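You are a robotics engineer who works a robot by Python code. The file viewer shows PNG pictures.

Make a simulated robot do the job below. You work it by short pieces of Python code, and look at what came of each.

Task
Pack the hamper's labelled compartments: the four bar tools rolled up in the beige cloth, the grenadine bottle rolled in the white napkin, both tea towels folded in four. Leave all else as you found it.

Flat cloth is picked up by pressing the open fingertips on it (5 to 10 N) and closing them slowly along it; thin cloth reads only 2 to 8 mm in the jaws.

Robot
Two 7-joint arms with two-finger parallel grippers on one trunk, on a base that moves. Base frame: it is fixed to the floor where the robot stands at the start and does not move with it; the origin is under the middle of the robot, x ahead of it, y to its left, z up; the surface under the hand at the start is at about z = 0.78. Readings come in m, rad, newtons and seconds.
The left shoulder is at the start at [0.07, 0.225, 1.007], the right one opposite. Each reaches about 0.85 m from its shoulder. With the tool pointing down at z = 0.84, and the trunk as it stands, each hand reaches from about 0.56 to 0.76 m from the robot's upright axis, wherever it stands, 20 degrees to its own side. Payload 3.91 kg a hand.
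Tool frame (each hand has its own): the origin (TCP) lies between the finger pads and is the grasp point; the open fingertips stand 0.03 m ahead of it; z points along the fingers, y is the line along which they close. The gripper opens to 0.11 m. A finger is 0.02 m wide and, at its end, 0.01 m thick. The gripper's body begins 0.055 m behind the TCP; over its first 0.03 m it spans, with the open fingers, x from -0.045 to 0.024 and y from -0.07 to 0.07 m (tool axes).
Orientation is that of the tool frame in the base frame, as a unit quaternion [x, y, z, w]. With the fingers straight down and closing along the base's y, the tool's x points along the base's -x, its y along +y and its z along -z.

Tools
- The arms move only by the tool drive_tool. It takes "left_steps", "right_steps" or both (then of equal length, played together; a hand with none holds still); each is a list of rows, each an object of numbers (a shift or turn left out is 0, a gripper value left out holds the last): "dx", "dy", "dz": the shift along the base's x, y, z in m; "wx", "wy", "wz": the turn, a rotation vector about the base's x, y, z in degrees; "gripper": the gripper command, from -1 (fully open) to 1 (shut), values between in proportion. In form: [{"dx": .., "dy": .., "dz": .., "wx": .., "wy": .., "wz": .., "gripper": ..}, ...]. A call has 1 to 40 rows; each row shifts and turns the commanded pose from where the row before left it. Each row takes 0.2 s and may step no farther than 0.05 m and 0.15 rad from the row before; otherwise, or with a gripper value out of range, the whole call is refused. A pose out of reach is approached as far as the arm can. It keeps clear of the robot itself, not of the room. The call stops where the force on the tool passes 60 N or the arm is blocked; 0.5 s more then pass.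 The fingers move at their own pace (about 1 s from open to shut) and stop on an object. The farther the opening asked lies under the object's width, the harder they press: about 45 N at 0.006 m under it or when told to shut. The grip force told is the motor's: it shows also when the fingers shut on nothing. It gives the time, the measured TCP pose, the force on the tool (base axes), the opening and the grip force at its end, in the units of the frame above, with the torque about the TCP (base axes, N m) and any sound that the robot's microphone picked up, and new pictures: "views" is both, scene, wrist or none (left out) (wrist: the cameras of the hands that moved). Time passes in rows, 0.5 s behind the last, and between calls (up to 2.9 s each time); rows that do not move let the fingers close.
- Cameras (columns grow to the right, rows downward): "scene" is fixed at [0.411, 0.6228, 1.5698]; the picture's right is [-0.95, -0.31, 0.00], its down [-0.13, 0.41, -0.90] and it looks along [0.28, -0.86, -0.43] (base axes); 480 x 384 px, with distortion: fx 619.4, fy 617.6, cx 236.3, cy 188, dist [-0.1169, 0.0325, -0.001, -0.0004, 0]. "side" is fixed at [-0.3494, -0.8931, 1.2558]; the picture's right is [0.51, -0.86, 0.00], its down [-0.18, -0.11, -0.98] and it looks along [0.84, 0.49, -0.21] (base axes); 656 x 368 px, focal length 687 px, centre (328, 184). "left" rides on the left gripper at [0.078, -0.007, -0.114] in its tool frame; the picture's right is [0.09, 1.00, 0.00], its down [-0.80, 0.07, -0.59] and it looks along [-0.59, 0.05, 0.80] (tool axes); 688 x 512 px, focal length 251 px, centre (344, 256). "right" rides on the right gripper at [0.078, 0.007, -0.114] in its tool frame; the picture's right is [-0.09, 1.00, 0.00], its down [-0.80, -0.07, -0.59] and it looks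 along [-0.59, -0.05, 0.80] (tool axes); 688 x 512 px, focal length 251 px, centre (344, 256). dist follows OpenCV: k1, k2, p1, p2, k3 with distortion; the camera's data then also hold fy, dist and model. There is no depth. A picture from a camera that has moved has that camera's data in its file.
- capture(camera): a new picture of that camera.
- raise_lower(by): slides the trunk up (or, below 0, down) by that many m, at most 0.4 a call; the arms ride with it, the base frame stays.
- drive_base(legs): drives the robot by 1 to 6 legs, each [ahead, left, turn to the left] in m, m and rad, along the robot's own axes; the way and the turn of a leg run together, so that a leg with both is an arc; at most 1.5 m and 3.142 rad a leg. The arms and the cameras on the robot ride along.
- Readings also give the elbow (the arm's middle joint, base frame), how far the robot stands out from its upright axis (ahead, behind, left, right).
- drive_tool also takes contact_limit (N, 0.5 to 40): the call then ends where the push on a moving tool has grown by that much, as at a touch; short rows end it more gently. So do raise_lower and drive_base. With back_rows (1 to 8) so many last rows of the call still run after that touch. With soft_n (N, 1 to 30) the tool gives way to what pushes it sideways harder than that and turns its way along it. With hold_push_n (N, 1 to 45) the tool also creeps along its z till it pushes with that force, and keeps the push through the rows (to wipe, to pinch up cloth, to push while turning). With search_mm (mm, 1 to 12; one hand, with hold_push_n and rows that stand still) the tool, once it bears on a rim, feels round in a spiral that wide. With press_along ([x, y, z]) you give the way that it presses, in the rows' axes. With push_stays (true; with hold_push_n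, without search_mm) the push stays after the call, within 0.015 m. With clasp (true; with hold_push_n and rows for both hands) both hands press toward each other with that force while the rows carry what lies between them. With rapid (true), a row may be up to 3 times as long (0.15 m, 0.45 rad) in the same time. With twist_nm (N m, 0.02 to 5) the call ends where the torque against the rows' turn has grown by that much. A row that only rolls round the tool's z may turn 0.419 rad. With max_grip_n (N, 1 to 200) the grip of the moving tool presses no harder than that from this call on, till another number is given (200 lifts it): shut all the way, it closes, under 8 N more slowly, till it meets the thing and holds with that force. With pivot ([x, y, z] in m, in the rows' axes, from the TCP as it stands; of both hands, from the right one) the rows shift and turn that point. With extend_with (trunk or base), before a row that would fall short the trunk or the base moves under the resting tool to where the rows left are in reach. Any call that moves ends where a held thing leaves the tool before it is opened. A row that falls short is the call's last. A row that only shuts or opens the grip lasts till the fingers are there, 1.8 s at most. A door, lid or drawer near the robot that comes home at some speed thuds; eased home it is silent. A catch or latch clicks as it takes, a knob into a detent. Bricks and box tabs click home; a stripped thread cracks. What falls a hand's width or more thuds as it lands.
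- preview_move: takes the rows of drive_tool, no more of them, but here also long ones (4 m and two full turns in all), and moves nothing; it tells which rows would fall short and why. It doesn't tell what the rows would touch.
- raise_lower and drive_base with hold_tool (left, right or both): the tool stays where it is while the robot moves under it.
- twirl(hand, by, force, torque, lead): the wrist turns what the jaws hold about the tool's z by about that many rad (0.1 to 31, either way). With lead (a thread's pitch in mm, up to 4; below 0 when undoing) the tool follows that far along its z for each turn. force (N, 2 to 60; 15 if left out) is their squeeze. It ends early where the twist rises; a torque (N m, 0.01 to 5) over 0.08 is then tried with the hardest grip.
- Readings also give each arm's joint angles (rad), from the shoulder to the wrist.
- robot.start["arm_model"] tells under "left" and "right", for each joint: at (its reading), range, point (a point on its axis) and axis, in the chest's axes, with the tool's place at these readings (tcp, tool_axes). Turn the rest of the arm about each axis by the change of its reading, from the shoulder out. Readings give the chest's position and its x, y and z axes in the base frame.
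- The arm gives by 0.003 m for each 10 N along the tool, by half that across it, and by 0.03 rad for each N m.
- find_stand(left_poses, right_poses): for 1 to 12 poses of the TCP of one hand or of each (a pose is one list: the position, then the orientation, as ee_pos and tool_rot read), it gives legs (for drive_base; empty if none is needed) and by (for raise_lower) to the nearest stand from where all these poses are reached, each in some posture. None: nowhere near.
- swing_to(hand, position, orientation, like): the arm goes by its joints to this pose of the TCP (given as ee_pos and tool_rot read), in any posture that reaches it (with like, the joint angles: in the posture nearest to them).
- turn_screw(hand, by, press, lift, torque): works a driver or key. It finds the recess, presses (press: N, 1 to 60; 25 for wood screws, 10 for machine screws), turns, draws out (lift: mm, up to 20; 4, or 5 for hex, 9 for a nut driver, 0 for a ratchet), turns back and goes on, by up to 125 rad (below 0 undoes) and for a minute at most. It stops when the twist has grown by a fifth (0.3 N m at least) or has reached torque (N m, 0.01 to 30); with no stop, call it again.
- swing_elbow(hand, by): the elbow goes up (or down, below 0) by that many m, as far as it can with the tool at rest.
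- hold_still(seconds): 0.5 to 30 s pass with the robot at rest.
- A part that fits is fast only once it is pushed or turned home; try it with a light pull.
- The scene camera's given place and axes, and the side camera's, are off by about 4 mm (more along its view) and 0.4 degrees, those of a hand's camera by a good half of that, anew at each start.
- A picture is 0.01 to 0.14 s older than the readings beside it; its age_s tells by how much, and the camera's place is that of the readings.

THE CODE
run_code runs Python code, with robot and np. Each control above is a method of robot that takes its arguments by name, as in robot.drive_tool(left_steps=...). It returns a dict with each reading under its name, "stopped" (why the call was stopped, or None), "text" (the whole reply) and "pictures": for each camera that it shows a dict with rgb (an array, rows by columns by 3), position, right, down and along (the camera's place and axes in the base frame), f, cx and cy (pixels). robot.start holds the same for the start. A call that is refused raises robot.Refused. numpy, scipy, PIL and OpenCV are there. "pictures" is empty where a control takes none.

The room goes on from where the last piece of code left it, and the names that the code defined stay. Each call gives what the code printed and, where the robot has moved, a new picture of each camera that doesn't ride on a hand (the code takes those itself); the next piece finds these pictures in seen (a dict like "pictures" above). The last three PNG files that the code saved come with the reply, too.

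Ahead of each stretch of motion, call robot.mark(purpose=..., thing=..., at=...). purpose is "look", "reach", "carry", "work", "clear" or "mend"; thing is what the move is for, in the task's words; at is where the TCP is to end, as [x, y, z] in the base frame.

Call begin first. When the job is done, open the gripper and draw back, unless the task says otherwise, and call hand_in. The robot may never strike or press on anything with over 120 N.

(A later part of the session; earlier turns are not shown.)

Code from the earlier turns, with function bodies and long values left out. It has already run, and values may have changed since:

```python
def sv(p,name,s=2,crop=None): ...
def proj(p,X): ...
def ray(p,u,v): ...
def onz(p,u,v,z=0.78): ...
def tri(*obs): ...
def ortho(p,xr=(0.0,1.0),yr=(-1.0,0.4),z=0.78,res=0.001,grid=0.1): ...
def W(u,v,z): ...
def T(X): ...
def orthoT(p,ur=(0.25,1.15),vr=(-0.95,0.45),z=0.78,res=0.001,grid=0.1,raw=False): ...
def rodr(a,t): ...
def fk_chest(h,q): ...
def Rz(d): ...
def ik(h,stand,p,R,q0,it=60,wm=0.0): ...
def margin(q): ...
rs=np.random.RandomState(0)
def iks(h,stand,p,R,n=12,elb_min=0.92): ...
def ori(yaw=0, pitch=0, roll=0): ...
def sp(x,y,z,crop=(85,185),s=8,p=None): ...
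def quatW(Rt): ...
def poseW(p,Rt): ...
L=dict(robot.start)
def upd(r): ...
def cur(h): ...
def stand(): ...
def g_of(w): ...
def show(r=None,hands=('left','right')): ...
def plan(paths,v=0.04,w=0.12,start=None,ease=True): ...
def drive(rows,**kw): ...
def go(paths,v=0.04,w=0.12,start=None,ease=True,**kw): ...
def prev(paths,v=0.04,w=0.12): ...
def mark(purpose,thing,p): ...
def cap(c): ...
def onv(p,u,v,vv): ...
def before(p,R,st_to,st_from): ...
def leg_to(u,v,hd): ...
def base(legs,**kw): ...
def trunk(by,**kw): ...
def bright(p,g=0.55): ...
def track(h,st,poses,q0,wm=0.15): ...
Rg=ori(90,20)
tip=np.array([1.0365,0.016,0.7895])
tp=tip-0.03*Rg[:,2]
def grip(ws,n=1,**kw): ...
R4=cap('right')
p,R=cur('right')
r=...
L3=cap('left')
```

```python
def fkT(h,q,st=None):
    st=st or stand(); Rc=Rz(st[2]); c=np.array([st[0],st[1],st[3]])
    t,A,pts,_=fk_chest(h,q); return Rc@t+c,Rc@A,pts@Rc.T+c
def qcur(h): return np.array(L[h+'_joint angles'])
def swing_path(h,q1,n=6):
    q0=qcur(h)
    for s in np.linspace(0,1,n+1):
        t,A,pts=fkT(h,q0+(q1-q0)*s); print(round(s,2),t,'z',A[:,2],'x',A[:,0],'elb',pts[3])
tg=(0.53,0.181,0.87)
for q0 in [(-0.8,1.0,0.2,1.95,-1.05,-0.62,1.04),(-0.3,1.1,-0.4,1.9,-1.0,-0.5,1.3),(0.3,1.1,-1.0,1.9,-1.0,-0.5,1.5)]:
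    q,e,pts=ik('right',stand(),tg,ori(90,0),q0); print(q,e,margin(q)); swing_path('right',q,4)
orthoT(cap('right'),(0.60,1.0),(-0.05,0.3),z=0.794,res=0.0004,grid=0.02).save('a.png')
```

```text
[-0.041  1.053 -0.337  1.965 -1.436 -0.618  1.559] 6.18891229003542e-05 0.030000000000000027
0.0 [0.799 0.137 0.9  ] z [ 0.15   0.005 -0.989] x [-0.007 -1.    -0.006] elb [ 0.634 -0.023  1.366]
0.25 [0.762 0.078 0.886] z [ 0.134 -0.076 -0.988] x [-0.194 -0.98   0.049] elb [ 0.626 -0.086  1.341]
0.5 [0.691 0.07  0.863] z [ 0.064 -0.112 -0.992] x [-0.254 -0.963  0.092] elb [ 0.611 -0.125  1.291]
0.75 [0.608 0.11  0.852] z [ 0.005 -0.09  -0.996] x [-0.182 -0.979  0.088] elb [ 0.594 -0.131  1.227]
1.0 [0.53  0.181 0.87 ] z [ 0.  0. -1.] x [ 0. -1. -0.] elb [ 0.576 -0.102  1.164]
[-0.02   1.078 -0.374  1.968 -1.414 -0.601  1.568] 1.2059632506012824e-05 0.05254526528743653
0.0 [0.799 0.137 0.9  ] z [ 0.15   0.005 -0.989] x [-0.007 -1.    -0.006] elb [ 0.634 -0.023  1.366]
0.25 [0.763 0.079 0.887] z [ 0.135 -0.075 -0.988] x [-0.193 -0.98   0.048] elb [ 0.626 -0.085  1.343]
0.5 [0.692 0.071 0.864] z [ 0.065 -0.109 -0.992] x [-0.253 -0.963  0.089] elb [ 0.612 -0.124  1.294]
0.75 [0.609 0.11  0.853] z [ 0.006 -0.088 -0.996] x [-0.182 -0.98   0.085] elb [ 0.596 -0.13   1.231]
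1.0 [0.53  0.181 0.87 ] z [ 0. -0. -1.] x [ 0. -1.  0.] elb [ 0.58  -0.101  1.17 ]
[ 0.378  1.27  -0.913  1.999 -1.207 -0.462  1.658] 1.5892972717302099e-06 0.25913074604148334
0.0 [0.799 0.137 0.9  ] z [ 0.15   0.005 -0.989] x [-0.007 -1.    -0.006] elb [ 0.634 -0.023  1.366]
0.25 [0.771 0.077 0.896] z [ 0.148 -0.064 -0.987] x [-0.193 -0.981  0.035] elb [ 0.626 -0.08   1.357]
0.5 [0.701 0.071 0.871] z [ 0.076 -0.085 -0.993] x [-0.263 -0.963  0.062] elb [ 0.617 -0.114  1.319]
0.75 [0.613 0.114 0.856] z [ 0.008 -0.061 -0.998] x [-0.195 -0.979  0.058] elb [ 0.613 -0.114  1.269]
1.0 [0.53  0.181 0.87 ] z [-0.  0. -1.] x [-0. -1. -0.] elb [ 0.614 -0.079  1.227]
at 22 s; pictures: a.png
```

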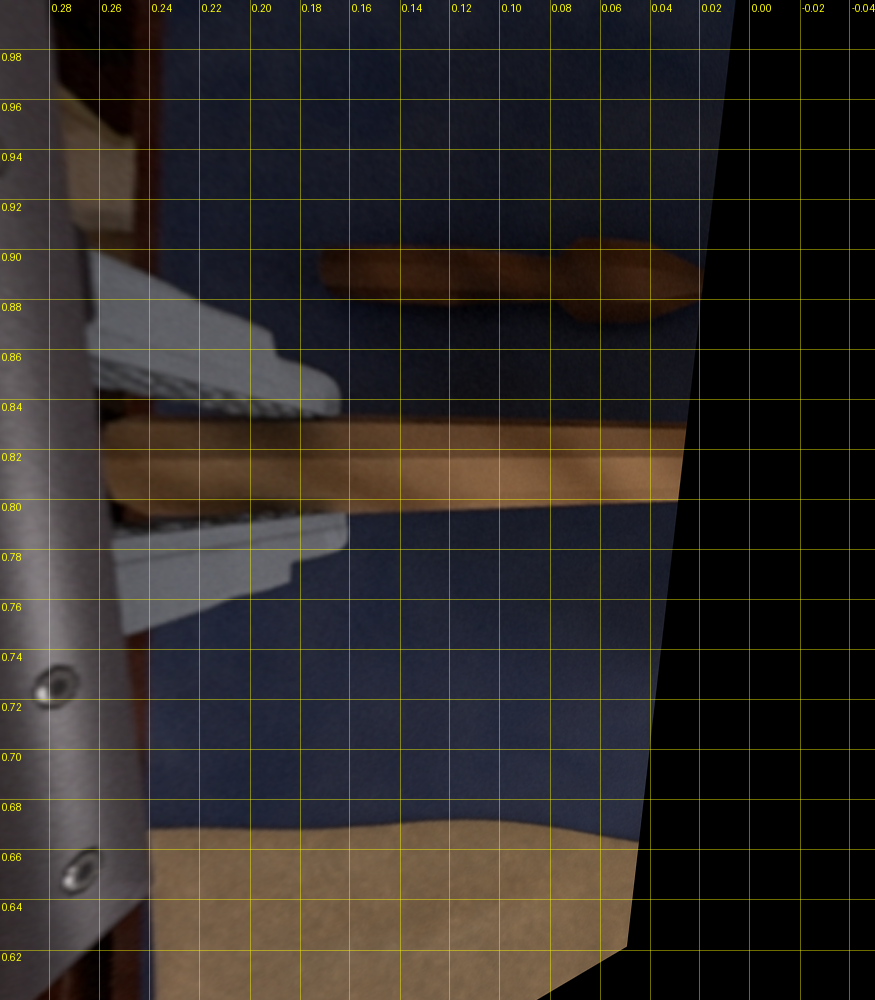

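```python
r=go({'right':[((0.63,0.18,0.885),ori(90,2))]})
tg=(0.527,0.181,0.85)
for q0 in [(0.3,1.1,-1.0,1.9,-1.0,-0.5,1.5),(0.6,1.2,-1.3,1.9,-1.0,-0.5,1.5)]:
    q,e,pts=ik('right',stand(),tg,ori(90,0),q0); print(q,e,margin(q)); swing_path('right',q,4)
pr=prev({'right':[((0.527,0.181,0.84),ori(90,0)),((0.527,0.181,0.82),ori(90,0))]})
```

```text
right p [0.629 0.18  0.885] z [ 0.028 -0.002 -1.   ] y [-1.    -0.001 -0.028] F [-0.7 -0.5 -1.2] w 0.0234 g 16.3 q [-1.03  2.    0.24  1.88 -0.72 -0.05  1.71] elb [ 0.632 -0.009  1.367]
stand [ 0.107  0.031 64.633  1.317] t 24.3
  >> right joints allow a turn about the tool's z of: [1.222, -5.061]
[ 0.359  1.236 -0.939  1.952 -1.158 -0.49   1.617] 7.571691235893904e-05 0.30834536516716815
0.0 [0.629 0.177 0.889] z [ 0.033  0.    -0.999] x [-0.002 -1.    -0.   ] elb [ 0.633 -0.011  1.369]
0.25 [0.667 0.121 0.898] z [ 0.115 -0.034 -0.993] x [-0.167 -0.986  0.015] elb [ 0.626 -0.075  1.36 ]
0.5 [0.645 0.099 0.88 ] z [ 0.091 -0.049 -0.995] x [-0.241 -0.97   0.026] elb [ 0.617 -0.114  1.32 ]
0.75 [0.59  0.124 0.856] z [ 0.029 -0.033 -0.999] x [-0.187 -0.982  0.027] elb [ 0.611 -0.115  1.264]
1.0 [0.527 0.181 0.85 ] z [-0.  0. -1.] x [-0. -1. -0.] elb [ 0.61  -0.077  1.216]
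[ 0.624  1.274 -1.254  1.962 -1.085 -0.442  1.66 ] 1.2292697070363398e-05 0.3813603069207834
0.0 [0.629 0.177 0.889] z [ 0.033  0.    -0.999] x [-0.002 -1.    -0.   ] elb [ 0.633 -0.011  1.369]
0.25 [0.67  0.115 0.9  ] z [ 0.115 -0.034 -0.993] x [-0.186 -0.983  0.012] elb [ 0.625 -0.077  1.365]
0.5 [0.644 0.095 0.879] z [ 0.078 -0.041 -0.996] x [-0.268 -0.963  0.018] elb [ 0.616 -0.115  1.325]
0.75 [0.585 0.125 0.854] z [ 0.01  -0.021 -1.   ] x [-0.205 -0.979  0.019] elb [ 0.615 -0.11   1.273]
1.0 [0.527 0.181 0.85 ] z [ 0.  0. -1.] x [-0. -1. -0.] elb [ 0.62  -0.064  1.237]
rows 6
right hand would fall short: row 4, 5, 6 (row 4: joint 1, 2 at its end (1 is at the shoulder); short by 0.009 m and 0.0 rad; another posture of the arm reaches the last pose; with extend_with the robot looks for a place from which the rows are in reach)
at 24 s; pictures: scene, side
```

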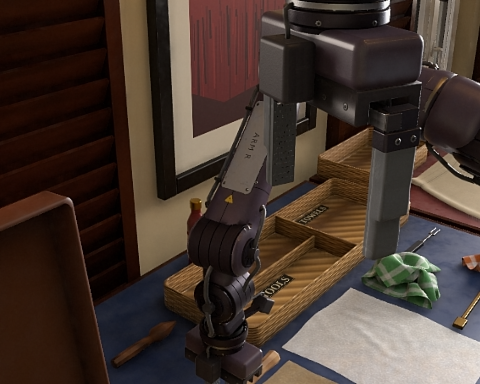

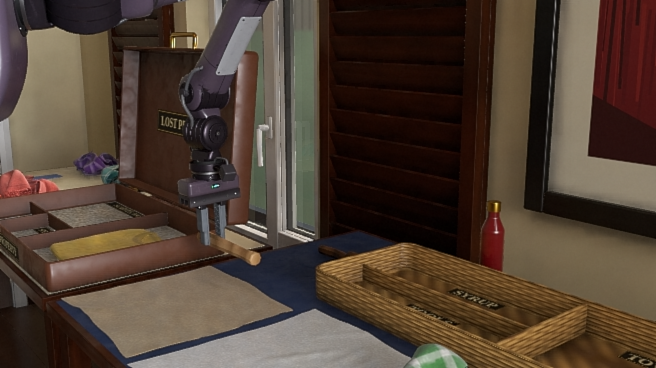

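```python
def swing(h,p,R,like=None):
    kw={} if like is None else {'like':[float(x) for x in like]}
    r=upd(robot.swing_to(hand=h,position=[float(x) for x in W(*p)],orientation=[float(x) for x in quatW(R)],**kw)); show(r,(h,)); return r
r=swing('right',(0.53,0.181,0.848),ori(90,0),q)
r=go({'right':[((0.53,0.181,0.817),ori(90,0))]},v=0.008,contact_limit=5)
sv(bright(cap('right'),0.7),'b.png',2)
```

```text
right p [0.531 0.181 0.848] z [ 0.002 -0.001 -1.   ] y [-1.     0.004 -0.002] F [-0.8 -0.1 -0.8] w 0.0234 g 16.6 q [ 0.59  1.29 -1.22  1.96 -1.08 -0.45  1.65] elb [ 0.618 -0.067  1.236]
stand [ 0.107  0.032 64.633  1.318] t 28.5
STOPPED: stopped in row 6 (right hand): the force on the tool changed by as much as was asked; the commanded pose now lies on the row's line, as far along as the tool got
right p [0.529 0.18  0.82 ] z [-0.001 -0.002 -1.   ] y [-1.    -0.005  0.001] F [-1.3 -0.8  2.2] w 0.0234 g 16.7 q [ 0.55  1.24 -1.24  1.89 -1.01 -0.47  1.58] elb [ 0.615 -0.061  1.222]
stand [ 0.106  0.032 64.633  1.318] t 30.7
  >> right joints allow a turn about the tool's z of: [1.396, -4.712] | stopped in row 6 (right hand): the force on the tool changed by as much as was asked; the commanded pose now lies on the row's line, as far along as the tool got
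at 31 s; pictures: scene, side, b.png
```

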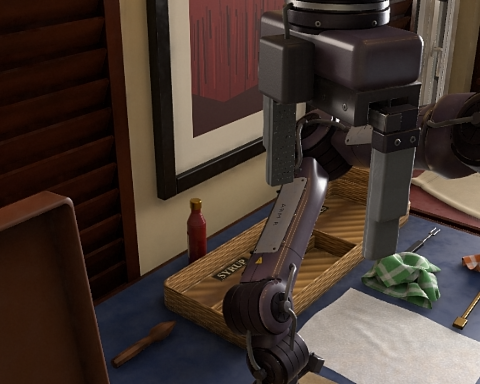

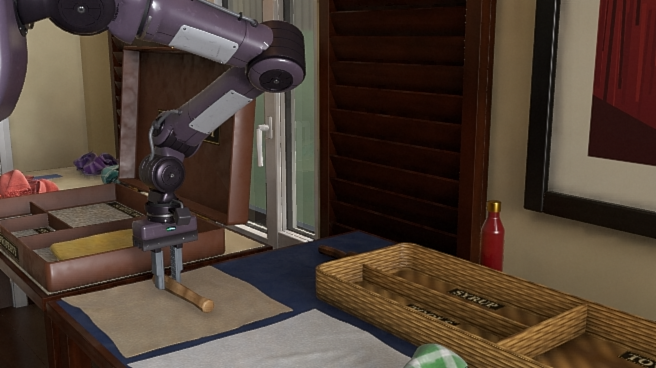

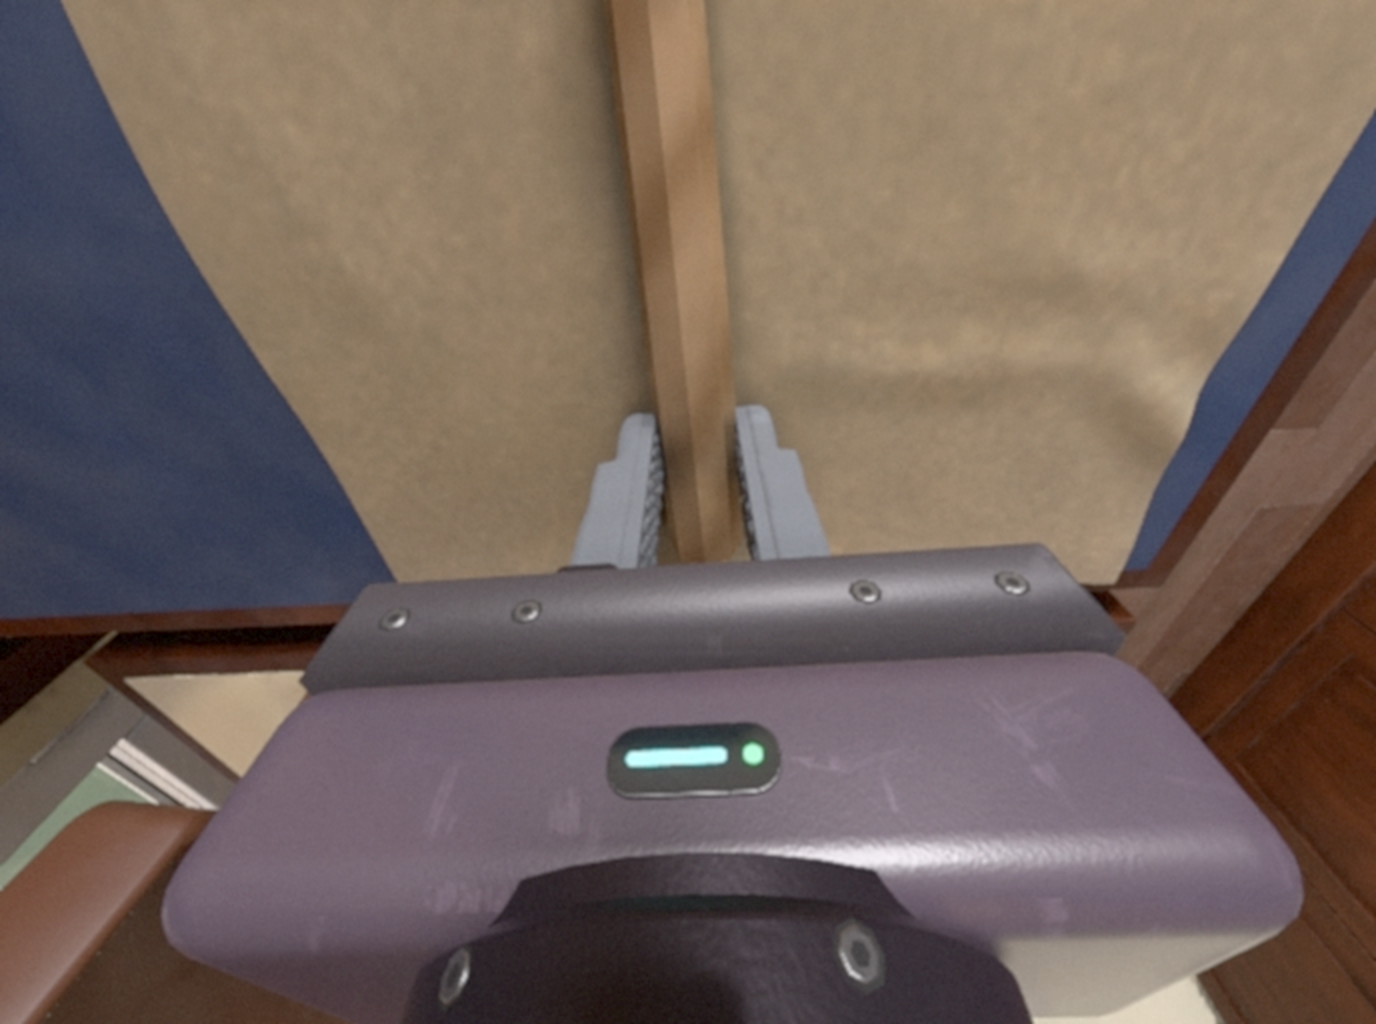

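```python
Rg=ori(89,8); tip=np.array([0.8895,0.108,0.786]); tp=tip-0.03*Rg[:,2]; pre=tp-0.04*Rg[:,2]
mark('clear','muddler (bar tool)',(0.53,0.18,0.86))
r=grip({'right':0.04})
mark('reach','citrus reamer (bar tool)',tp)
p,R=cur('right')
path=[(p+np.array([0.002,0,0.04]),R),((0.70,0.145,0.895),ori(90,4)),(pre,Rg)]
pr=prev({'right':path+[(tp,Rg)]})
if 'every row' in pr['text']:
    r=go({'right':path})
    R5=cap('right'); sv(bright(R5,0.7),'a.png',2); orthoT(R5,(0.80,0.98),(-0.03,0.22),z=0.793,res=0.00025,grid=0.02).save('b.png')
```

```text
right p [0.529 0.181 0.819] z [-0.004 -0.002 -1.   ] y [-1.    -0.005  0.004] F [-1.1 -0.9  0.5] w 0.0406 g 0.0 q [ 0.55  1.24 -1.24  1.88 -1.01 -0.47  1.58] elb [ 0.615 -0.06   1.222]
stand [ 0.107  0.032 64.633  1.317] t 31.4
  >> right joints allow a turn about the tool's z of: [1.396, -4.712]
rows 14
every row is in reach
right p [0.88  0.109 0.855] z [ 0.137  0.003 -0.991] y [-0.99   0.02  -0.137] F [-1.3  0.3  0.5] w 0.0406 g 0.1 q [ 0.74  1.22 -1.09  0.81 -1.05 -0.06  0.68] elb [ 0.622 -0.041  1.234]
stand [ 0.108  0.032 64.633  1.318] t 34.5
  >> right joints allow a turn about the tool's z of: [6.283, -4.014]
at 34 s; pictures: scene, side, a.png, b.png
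```

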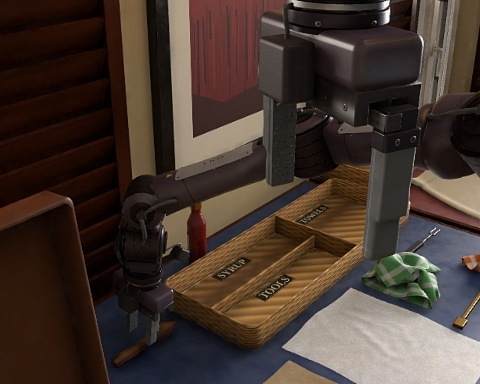

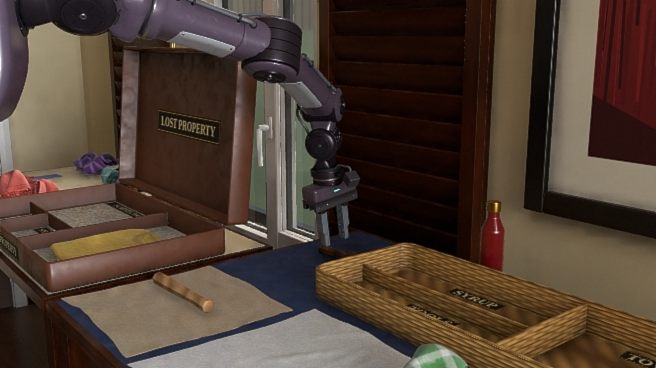

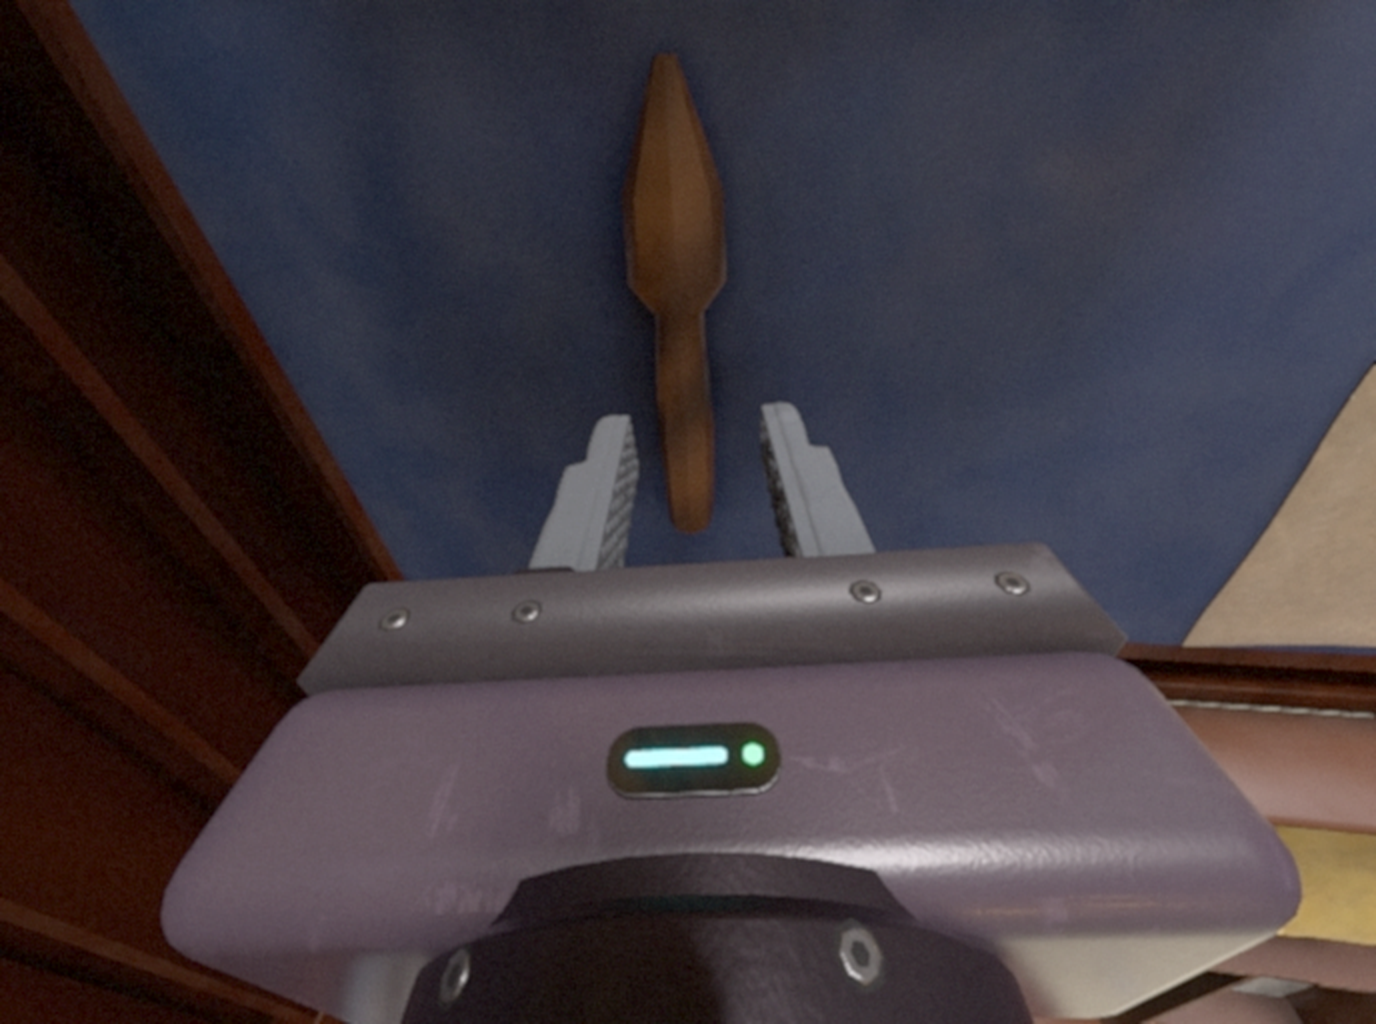

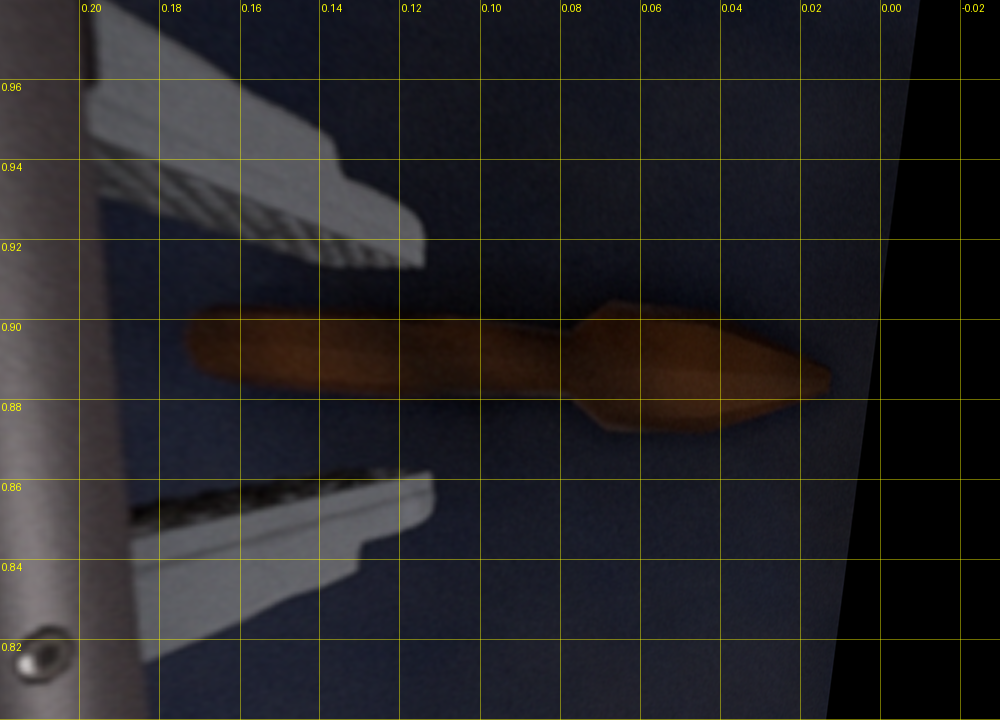

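```python
Rg=ori(86.5,8); tip=np.array([0.8912,0.11,0.7865]); tp=tip-0.03*Rg[:,2]
r=go({'right':[(tp,Rg,0.034)]},v=0.015)
r=grip({'right':0.0},max_grip_n=20)
Rp=ori(90,5); tipP=np.array([0.5665,0.09,0.7865]); tpP=tipP-0.03*Rp[:,2]
mark('carry','citrus reamer (bar tool)',tpP)
if L['right_gripper_width']>0.014:
    p,R=cur('right')
    r=go({'right':[(p+np.array([-0.005,0.005,0.035]),R,None,1.3),((0.75,0.125,0.88),ori(89,7)),((0.60,0.095,0.865),Rp),(tpP+np.array([0,0,0.03]),Rp,None,1.5)]})
    R5=cap('right'); sv(bright(R5,0.7),'a.png',2); orthoT(R5,(0.44,0.70),(-0.05,0.27),z=0.793,res=0.0003,grid=0.02).save('b.png')
```

```text
right p [0.889 0.11  0.816] z [ 0.141 -0.001 -0.99 ] y [-0.988  0.061 -0.141] F [-1.9 -1.2  0. ] w 0.0347 g 0.0 q [ 0.77  1.06 -1.13  0.54 -0.99 -0.03  0.6 ] elb [ 0.615 -0.002  1.206]
stand [ 0.108  0.032 64.633  1.318] t 35.9
  >> right joints allow a turn about the tool's z of: [6.283, -4.363]
right p [0.888 0.11  0.816] z [ 0.141  0.002 -0.99 ] y [-0.988  0.061 -0.14 ] F [-1.1 -0.3  2.1] w 0.0199 g 17.6 q [ 0.76  1.06 -1.12  0.55 -0.99 -0.02  0.6 ] elb [ 0.615 -0.004  1.207]
stand [ 0.107  0.031 64.633  1.318] t 37.4
  >> right joints allow a turn about the tool's z of: [6.283, -4.363]
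right p [0.562 0.09  0.847] z [ 0.086  0.001 -0.996] y [-0.996  0.002 -0.086] F [-1.7  0.2  0.4] w 0.0199 g 18.4 q [ 0.4   1.57 -1.26  2.09 -0.77 -0.48  1.49] elb [ 0.613 -0.119  1.302]
stand [ 0.107  0.031 64.633  1.318] t 40.3
  >> right joints allow a turn about the tool's z of: [1.396, -4.363]
at 40 s; pictures: scene, side, a.png, b.png
```

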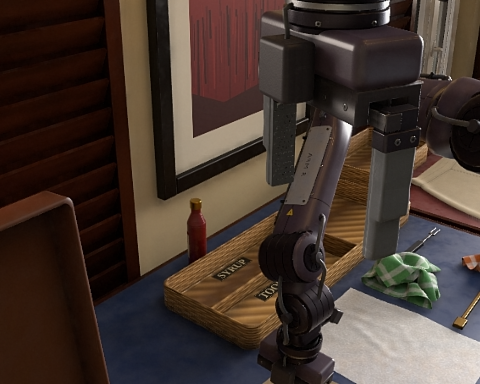

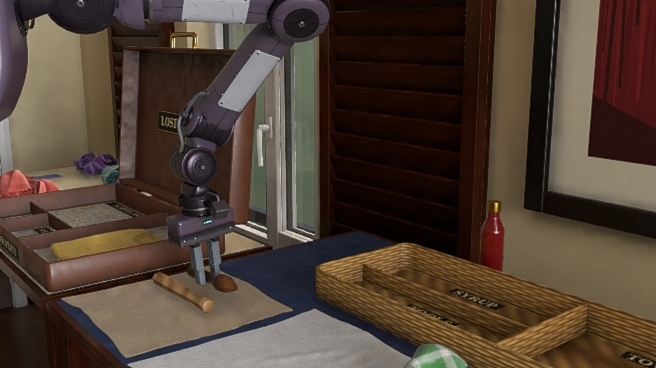

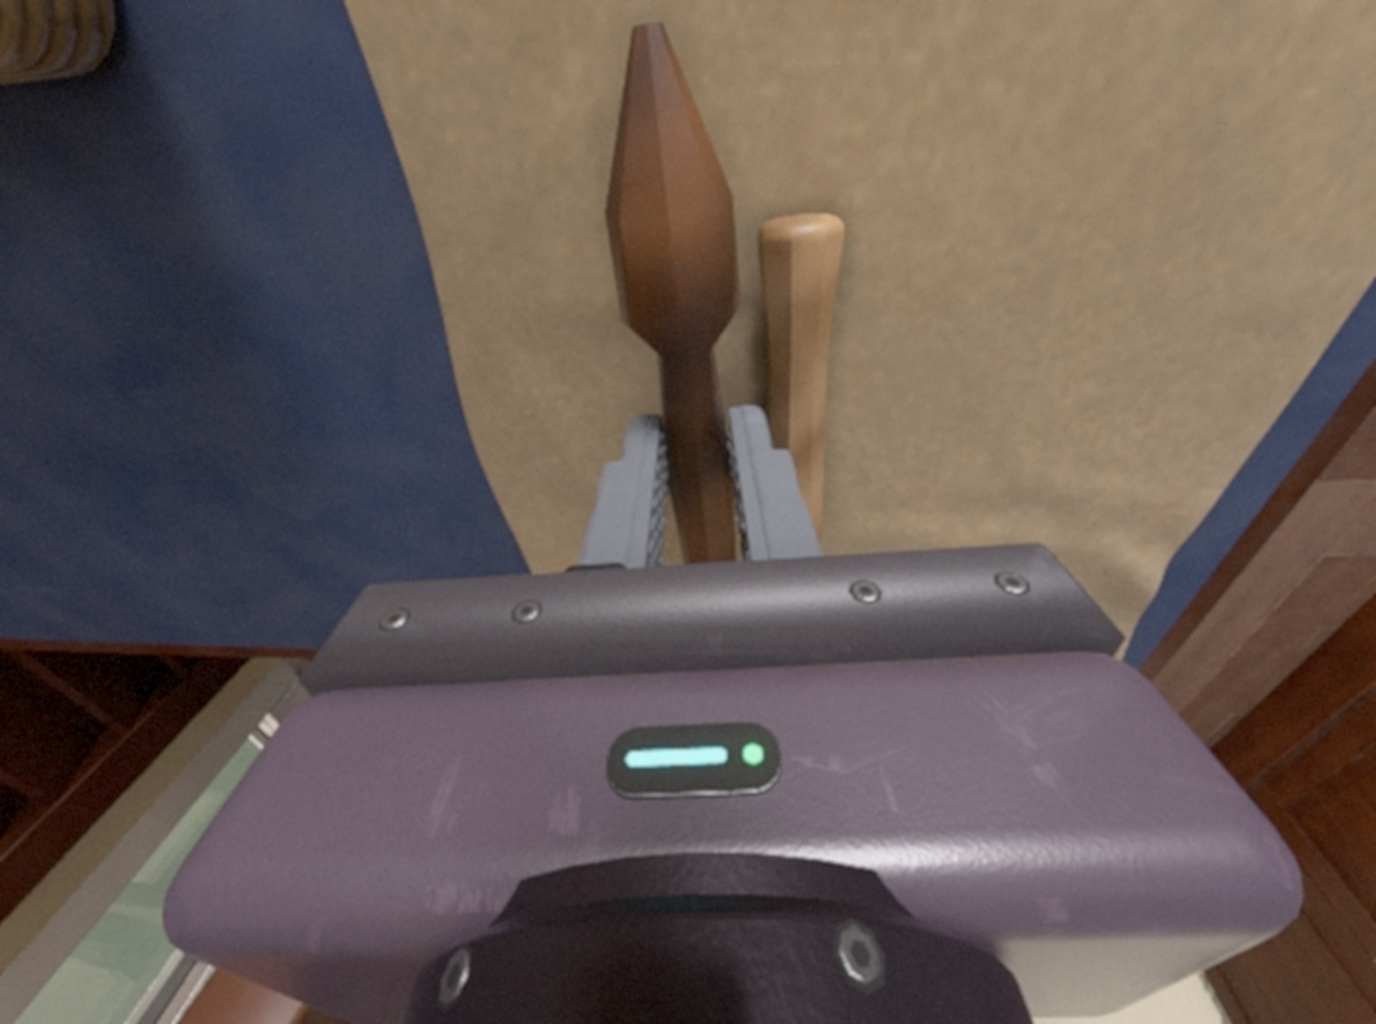

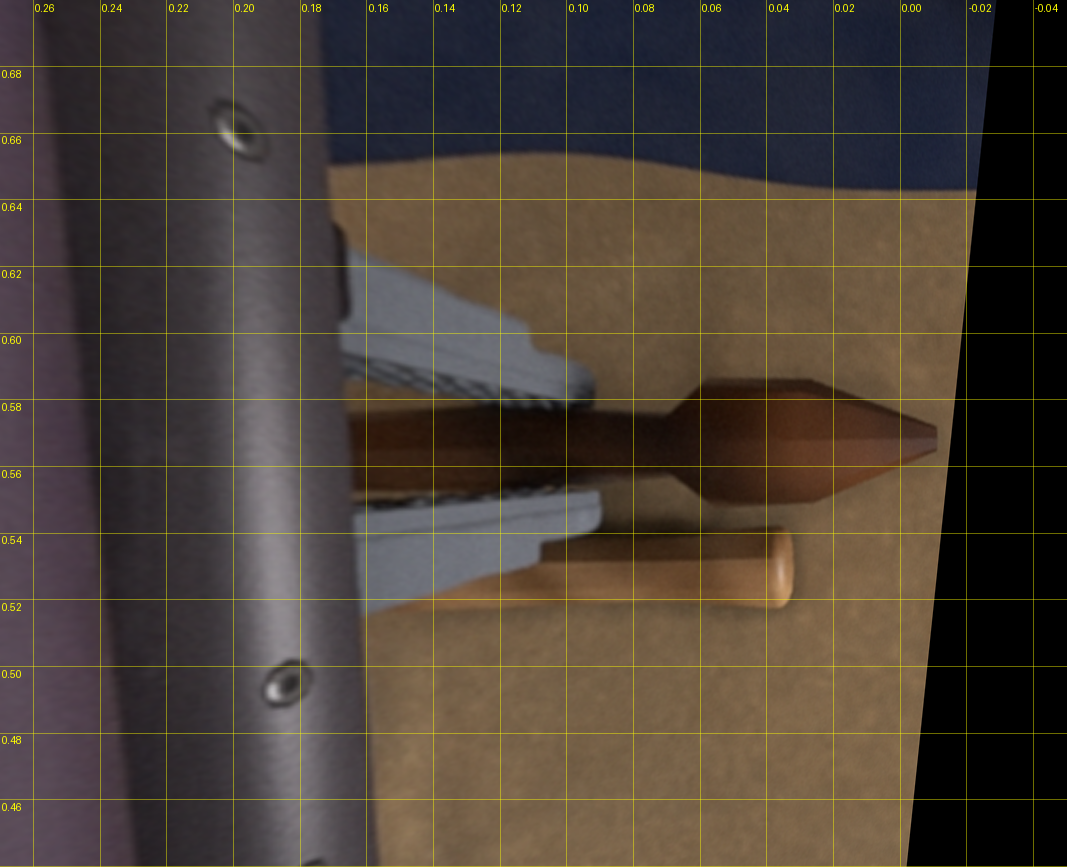

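```python
Rp=ori(90,3); tipP=np.array([0.5665,0.088,0.784]); tpP=tipP-0.03*Rp[:,2]
r=go({'right':[(tpP,Rp)]},v=0.008,contact_limit=5)
mark('clear','citrus reamer (bar tool)',(0.565,0.08,0.90))
r=grip({'right':0.026})
p,R=cur('right')
r=go({'right':[(p-0.035*R[:,2],R,None,1.5),((0.56,0.05,0.91),ori(90,0),0.04)]})
R5=cap('right'); sv(bright(R5,0.7),'a.png',2); orthoT(R5,(0.33,0.70),(-0.08,0.29),z=0.79,res=0.0004,grid=0.02).save('b.png')
for st in [(0.06,0.05,0,1.25),(0.10,0.0,0,1.25),(0.10,0.0,0,1.318),(0.10,-0.03,10,1.25)]:
    print(st)
    for nm,p,yaw,pit,rl in [('fork',(0.632,-0.565,0.813),88,0,0),('fork',(0.632,-0.56,0.813),88,0,-15),('spoon',(0.435,-0.42,0.813),90,0,0)]:
        o=iks('right',st,p,ori(yaw,pit,rl),n=6); print('  ',nm,rl,[(round(m,2),q.round(2)) for m,q,pts in o[:1]])
```

```text
STOPPED: stopped in row 7 (right hand): the force on the tool changed by as much as was asked; the commanded pose now lies on the row's line, as far along as the tool got
right p [0.566 0.088 0.818] z [ 0.061 -0.006 -0.998] y [-0.998  0.001 -0.061] F [-1.5 -0.5  2.4] w 0.0199 g 17.8 q [ 0.37  1.5  -1.28  1.99 -0.72 -0.45  1.43] elb [ 0.613 -0.112  1.284]
stand [ 0.107  0.031 64.633  1.318] t 42.5
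  >> right joints allow a turn about the tool's z of: [1.571, -4.363] | stopped in row 7 (right hand): the force on the tool changed by as much as was asked; the commanded pose now lies on the row's line, as far along as the tool got
right p [0.565 0.088 0.818] z [ 0.059 -0.007 -0.998] y [-0.998  0.001 -0.059] F [-1.4  0.   0.6] w 0.0262 g 0.1 q [ 0.37  1.5  -1.28  1.99 -0.72 -0.45  1.43] elb [ 0.613 -0.112  1.283]
stand [ 0.107  0.031 64.633  1.318] t 43.2
  >> right joints allow a turn about the tool's z of: [1.571, -4.363]
right p [0.56  0.05  0.909] z [-0.001  0.006 -1.   ] y [-1.    -0.004  0.001] F [-1.2 -0.1 -0.1] w 0.0403 g 0.0 q [ 0.4   1.87 -1.26  2.27 -0.72 -0.26  1.47] elb [ 0.591 -0.147  1.384]
stand [ 0.107  0.031 64.633  1.318] t 44.9
  >> right joints allow a turn about the tool's z of: [1.571, -4.538]
(0.06, 0.05, 0, 1.25)
   fork 0 []
   fork -15 [(0.23, array([ 0.93,  0.55,  0.04,  0.27, -0.13, -1.16, -1.88]))]
   spoon 0 [(0.34, array([ 1.49, -0.06,  2.08,  1.6 ,  1.06, -0.09,  1.61]))]
(0.1, 0.0, 0, 1.25)
   fork 0 [(0.52, array([ 0.64,  0.47,  0.5 ,  0.71, -0.36, -1.49, -1.84]))]
   fork -15 [(0.5, array([1.33, 0.19, 1.94, 0.74, 0.96, 0.21, 2.17]))]
   spoon 0 [(0.41, array([ 0.79,  1.46, -1.35,  1.84, -1.05, -0.21,  0.31]))]
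(0.1, 0.0, 0, 1.318)
   fork 0 [(0.24, array([ 0.8 ,  0.52,  0.36,  0.27, -0.18, -1.19, -1.99]))]
   fork -15 [(0.63, array([ 0.55,  0.49,  0.13,  0.66, -0.27, -1.21, -1.64]))]
   spoon 0 [(0.56, array([ 0.65,  1.33, -1.35,  1.66, -0.91, -0.24,  0.22]))]
(0.1, -0.03, 10, 1.25)
   fork 0 [(0.42, array([ 0.41,  0.47,  0.82,  0.96, -0.63, -1.59, -1.64]))]
   fork -15 [(0.33, array([ 1.1 ,  1.16, -1.54,  0.97, -1.14, -0.19,  0.04]))]
   spoon 0 [(0.52, array([ 0.2 ,  1.7 , -0.99,  1.99, -0.8 , -0.17,  0.45]))]
at 45 s; pictures: scene, side, a.png, b.png
```

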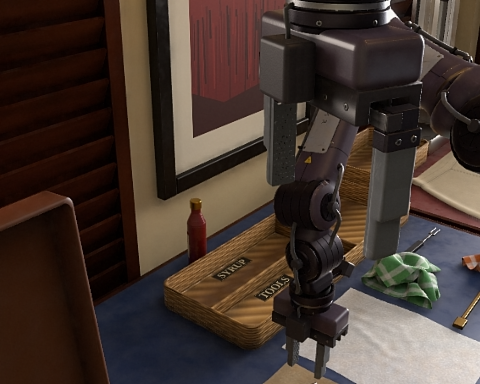

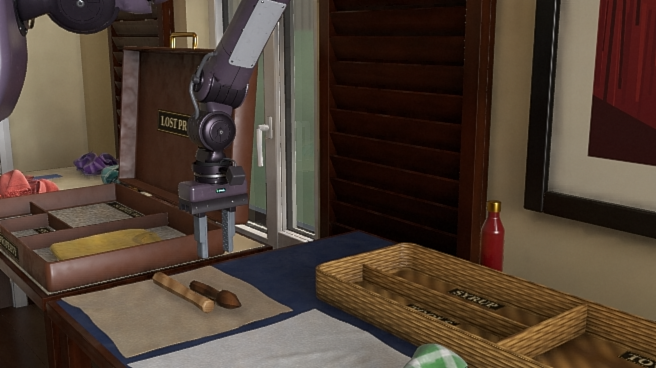

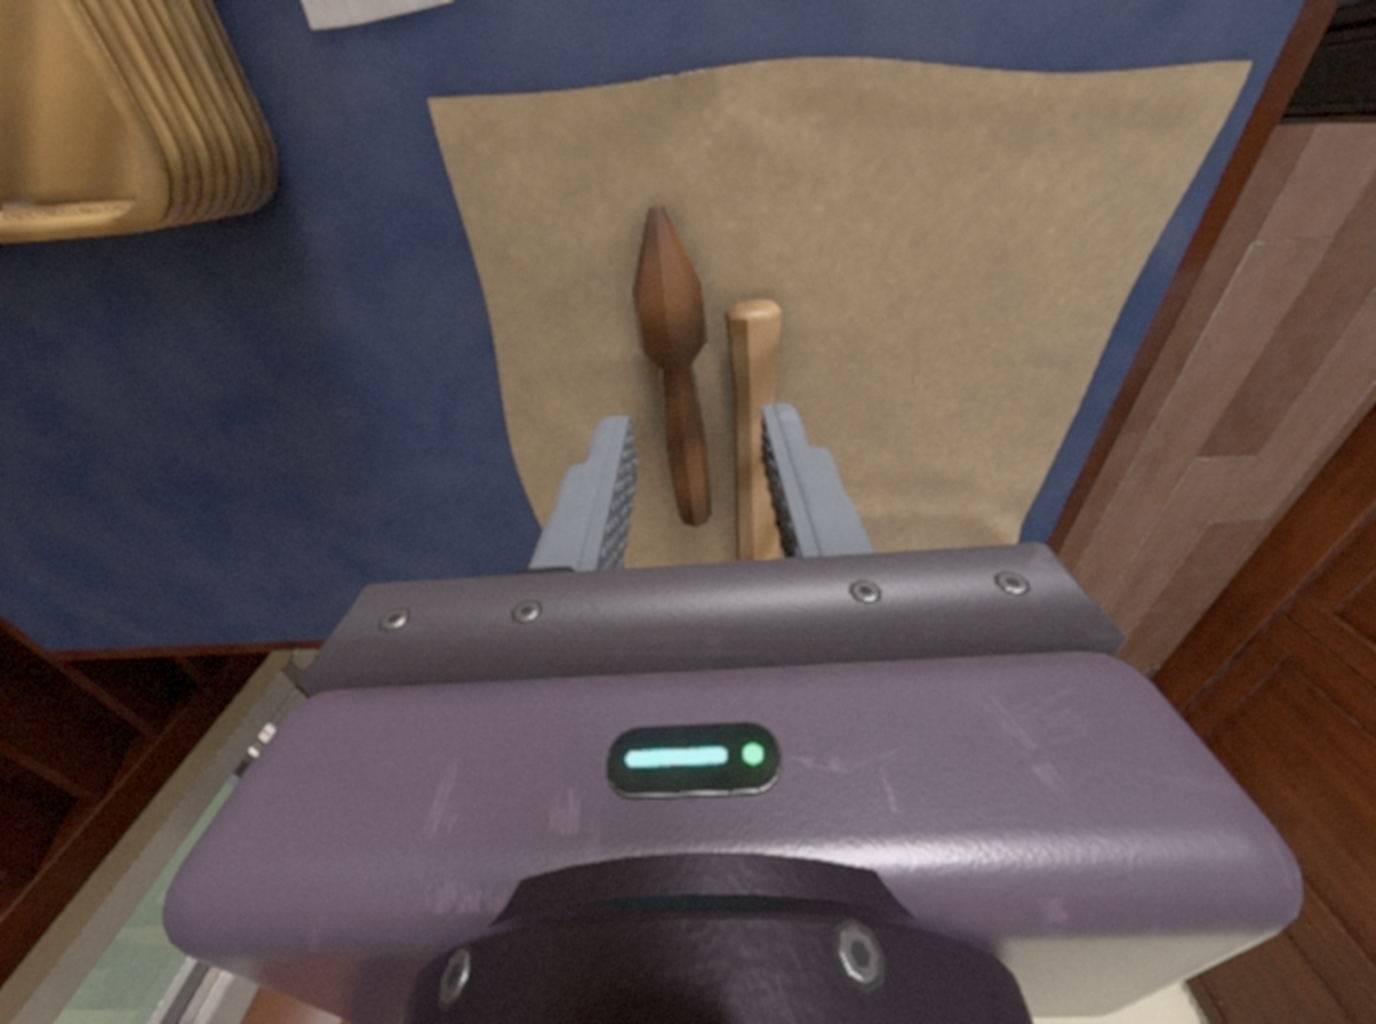

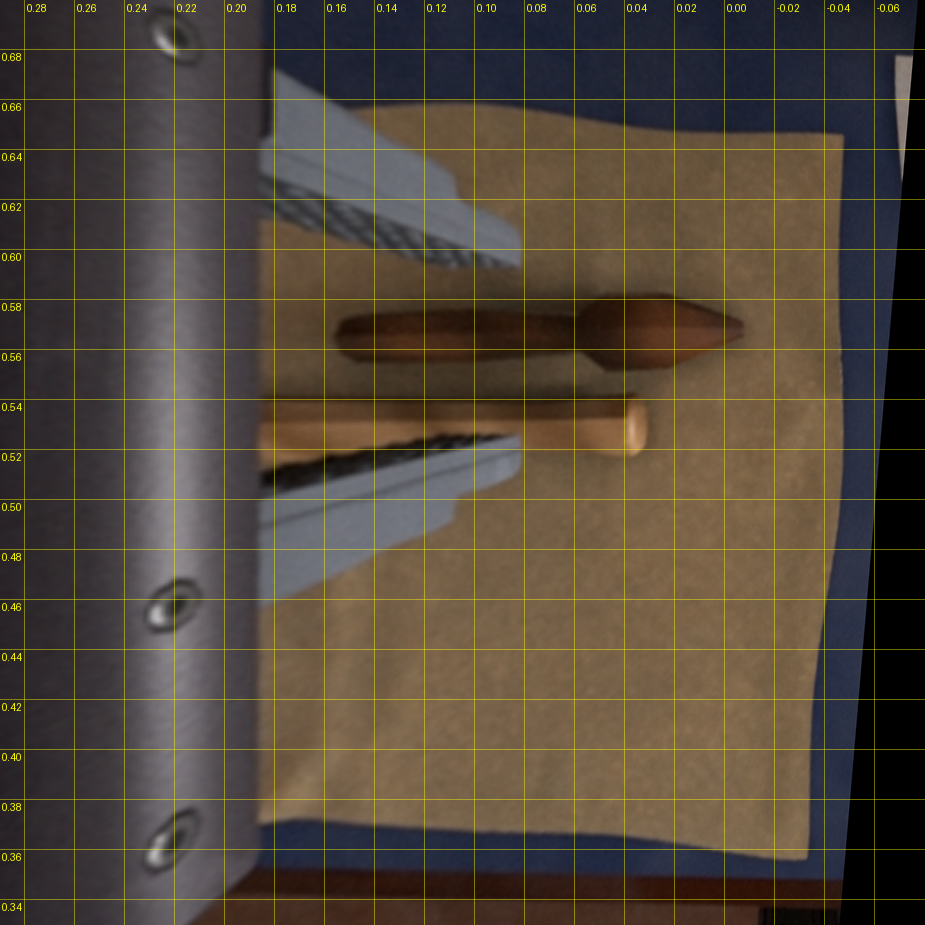

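```python
def best(h,st,p,R,n=8):
    sg=1 if h=='right' else -1
    out=[]
    for i in range(n):
        q0=np.array([rs.uniform(0,1.3),rs.uniform(0.3,1.4),-sg*rs.uniform(0.3,1.8),1.3,-sg*0*1.0+rs.uniform(-1,1),rs.uniform(-1,1),rs.uniform(-2,2)])
        if h=='left': q0[2]=rs.uniform(-1.8,1.8)
        q,e,pts=ik(h,st,p,R,q0,wm=0.5)
        if e<1e-3 and pts[3,2]>0.95 and q[0]<2.0 and q[1]>0.1: out.append((margin(q),q,pts))
    out.sort(key=lambda x:-x[0]); return out[0] if out else None
for st in [(0.10,0.02,0,1.22),(0.10,0.02,0,1.318),(0.12,0.0,8,1.27)]:
  print(st)
  for h,yaw,v in [('left',-90,0.175),('right',90,0.04)]:
    for u,pit in [(0.645,0),(0.54,-30),(0.52,-40),(0.5,20),(0.49,62)]:
        tp=np.array([u,v,0.79])-0.03*ori(yaw,pit)[:,2]
        o=best(h,st,tp,ori(yaw,pit))
        print('  ',h,u,pit,(round(o[0],2),o[1].round(2),o[2][3]) if o else None)
```

```text
(0.1, 0.02, 0, 1.22)
   left 0.645 0 (0.26, array([ 1.47,  0.43, -1.89,  1.23, -1.2 ,  0.03,  0.83]), array([0.446, 0.354, 1.186]))
   left 0.54 -30 (0.17, array([ 1.56,  0.2 , -2.27,  1.08, -1.3 ,  0.71,  0.8 ]), array([0.464, 0.292, 1.205]))
   left 0.52 -40 None
   left 0.5 20 (0.3, array([ 1.14,  0.86, -1.67,  2.1 , -1.17, -0.77,  1.1 ]), array([0.359, 0.461, 1.131]))
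   left 0.49 62 (0.44, array([-0.34,  0.69, -0.97,  2.08,  0.99, -0.42, -1.3 ]), array([0.097, 0.425, 0.988]))
   right 0.645 0 None
   right 0.54 -30 None
   right 0.52 -40 None
   right 0.5 20 (0.24, array([ 1.44,  0.12, -1.96,  1.79, -1.23, -0.55,  1.67]), array([ 0.463, -0.221,  1.176]))
   right 0.49 62 (0.27, array([ 1.05,  0.16, -2.1 ,  1.83, -0.66, -1.74,  1.19]), array([ 0.422, -0.235,  1.065]))
(0.1, 0.02, 0, 1.318)
   left 0.645 0 (0.31, array([ 1.16,  0.33, -1.66,  0.92, -1.16, -0.17,  0.57]), array([0.432, 0.326, 1.2  ]))
   left 0.54 -30 None
   left 0.52 -40 None
   left 0.5 20 (0.65, array([ 0.62,  0.84, -1.36,  1.86, -0.76, -0.93,  0.5 ]), array([0.295, 0.457, 1.145]))
   left 0.49 62 (0.68, array([-0.47,  0.42, -0.7 ,  1.73,  0.7 , -0.14, -1.26]), array([0.054, 0.357, 1.062]))
   right 0.645 0 None
   right 0.54 -30 None
   right 0.52 -40 None
   right 0.5 20 (0.7, array([ 0.42,  0.3 , -1.14,  1.6 , -0.72, -1.29,  0.29]), array([ 0.293, -0.274,  1.056]))
   right 0.49 62 None
(0.12, 0.0, 8, 1.27)
   left 0.645 0 (0.26, array([ 1.3 ,  0.25, -1.77,  1.02, -1.21, -0.09,  0.63]), array([0.427, 0.329, 1.187]))
   left 0.54 -30 None
   left 0.52 -40 None
   left 0.5 20 (0.53, array([-0.1 ,  0.43, -0.43,  1.98, -0.78, -1.28, -0.35]), array([0.129, 0.349, 0.993]))
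   left 0.49 62 (0.61, array([-0.26,  0.67, -1.03,  1.9 ,  0.84, -0.33, -1.19]), array([0.077, 0.397, 1.029]))
   right 0.645 0 (0.26, array([ 1.3 ,  0.12, -1.8 ,  1.  , -1.21, -0.08,  1.04]), array([ 0.505, -0.187,  1.187]))
   right 0.54 -30 None
   right 0.52 -40 None
   right 0.5 20 (0.49, array([ 0.18,  0.31, -0.89,  1.84, -0.69, -1.51,  0.17]), array([ 0.292, -0.28 ,  0.988]))
   right 0.49 62 (0.21, array([ 0.94,  0.15, -2.16,  1.7 , -0.59, -1.79,  1.26]), array([ 0.454, -0.206,  1.086]))
at 45 s; pictures: none, as the robot has not moved
```

```python
Rg=ori(86.5,0); tp=np.array([0.632,-0.585,0.812]); pre=tp+np.array([0,0,0.05])
mark('reach','bar fork (bar tool)',tp)
r=base([leg_to(0.11,0.0,30)])
p,R=cur('right')
path=[((0.60,-0.45,0.915),ori(80,0),0.03),(pre,Rg,0.03)]
pr=prev({'right':path+[(tp,Rg)]})
if 'every row' in pr['text']:
    r=go({'right':path})
    R6=cap('right'); sv(bright(R6,0.7),'a.png',2); orthoT(R6,(0.36,0.74),(-0.75,-0.30),z=0.785,res=0.0004,grid=0.02).save('b.png')
```

```text
left p [0.528 0.158 1.401] z [-0.004  0.    -1.   ] y [-0.505  0.863  0.002] F [ 1.1 -1.  -0.2] w 0.1099 g 0.1 q [ 2.88 -0.21 -2.38  1.3  -0.47  1.5  -2.83] elb [0.174 0.213 1.595]
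right p [ 0.5   -0.237  0.91 ] z [ 0.001  0.006 -1.   ] y [-0.827  0.563  0.003] F [-1.8 -0.4 -0.2] w 0.0403 g 0.0 q [ 0.4   1.87 -1.25  2.27 -0.72 -0.26  1.47] elb [ 0.414 -0.419  1.384]
stand [ 0.116  0.004 30.084  1.318] t 47.1
[0.1043, -0.0334, 0.176] [0.48, 0.26, 0.29, 0.59]
rows 14
every row is in reach
right p [ 0.633 -0.586  0.863] z [ 0.  0. -1.] y [-0.998  0.062  0.   ] F [-1.   1.  -0.1] w 0.0304 g 0.1 q [ 0.15  1.57 -1.27  0.85 -0.56  0.63  0.23] elb [ 0.444 -0.41   1.298]
stand [ 0.116  0.002 30.084  1.318] t 50.5
  >> right joints allow a turn about the tool's z of: [2.793, -3.142]
at 51 s; pictures: scene, side, a.png, b.png
```

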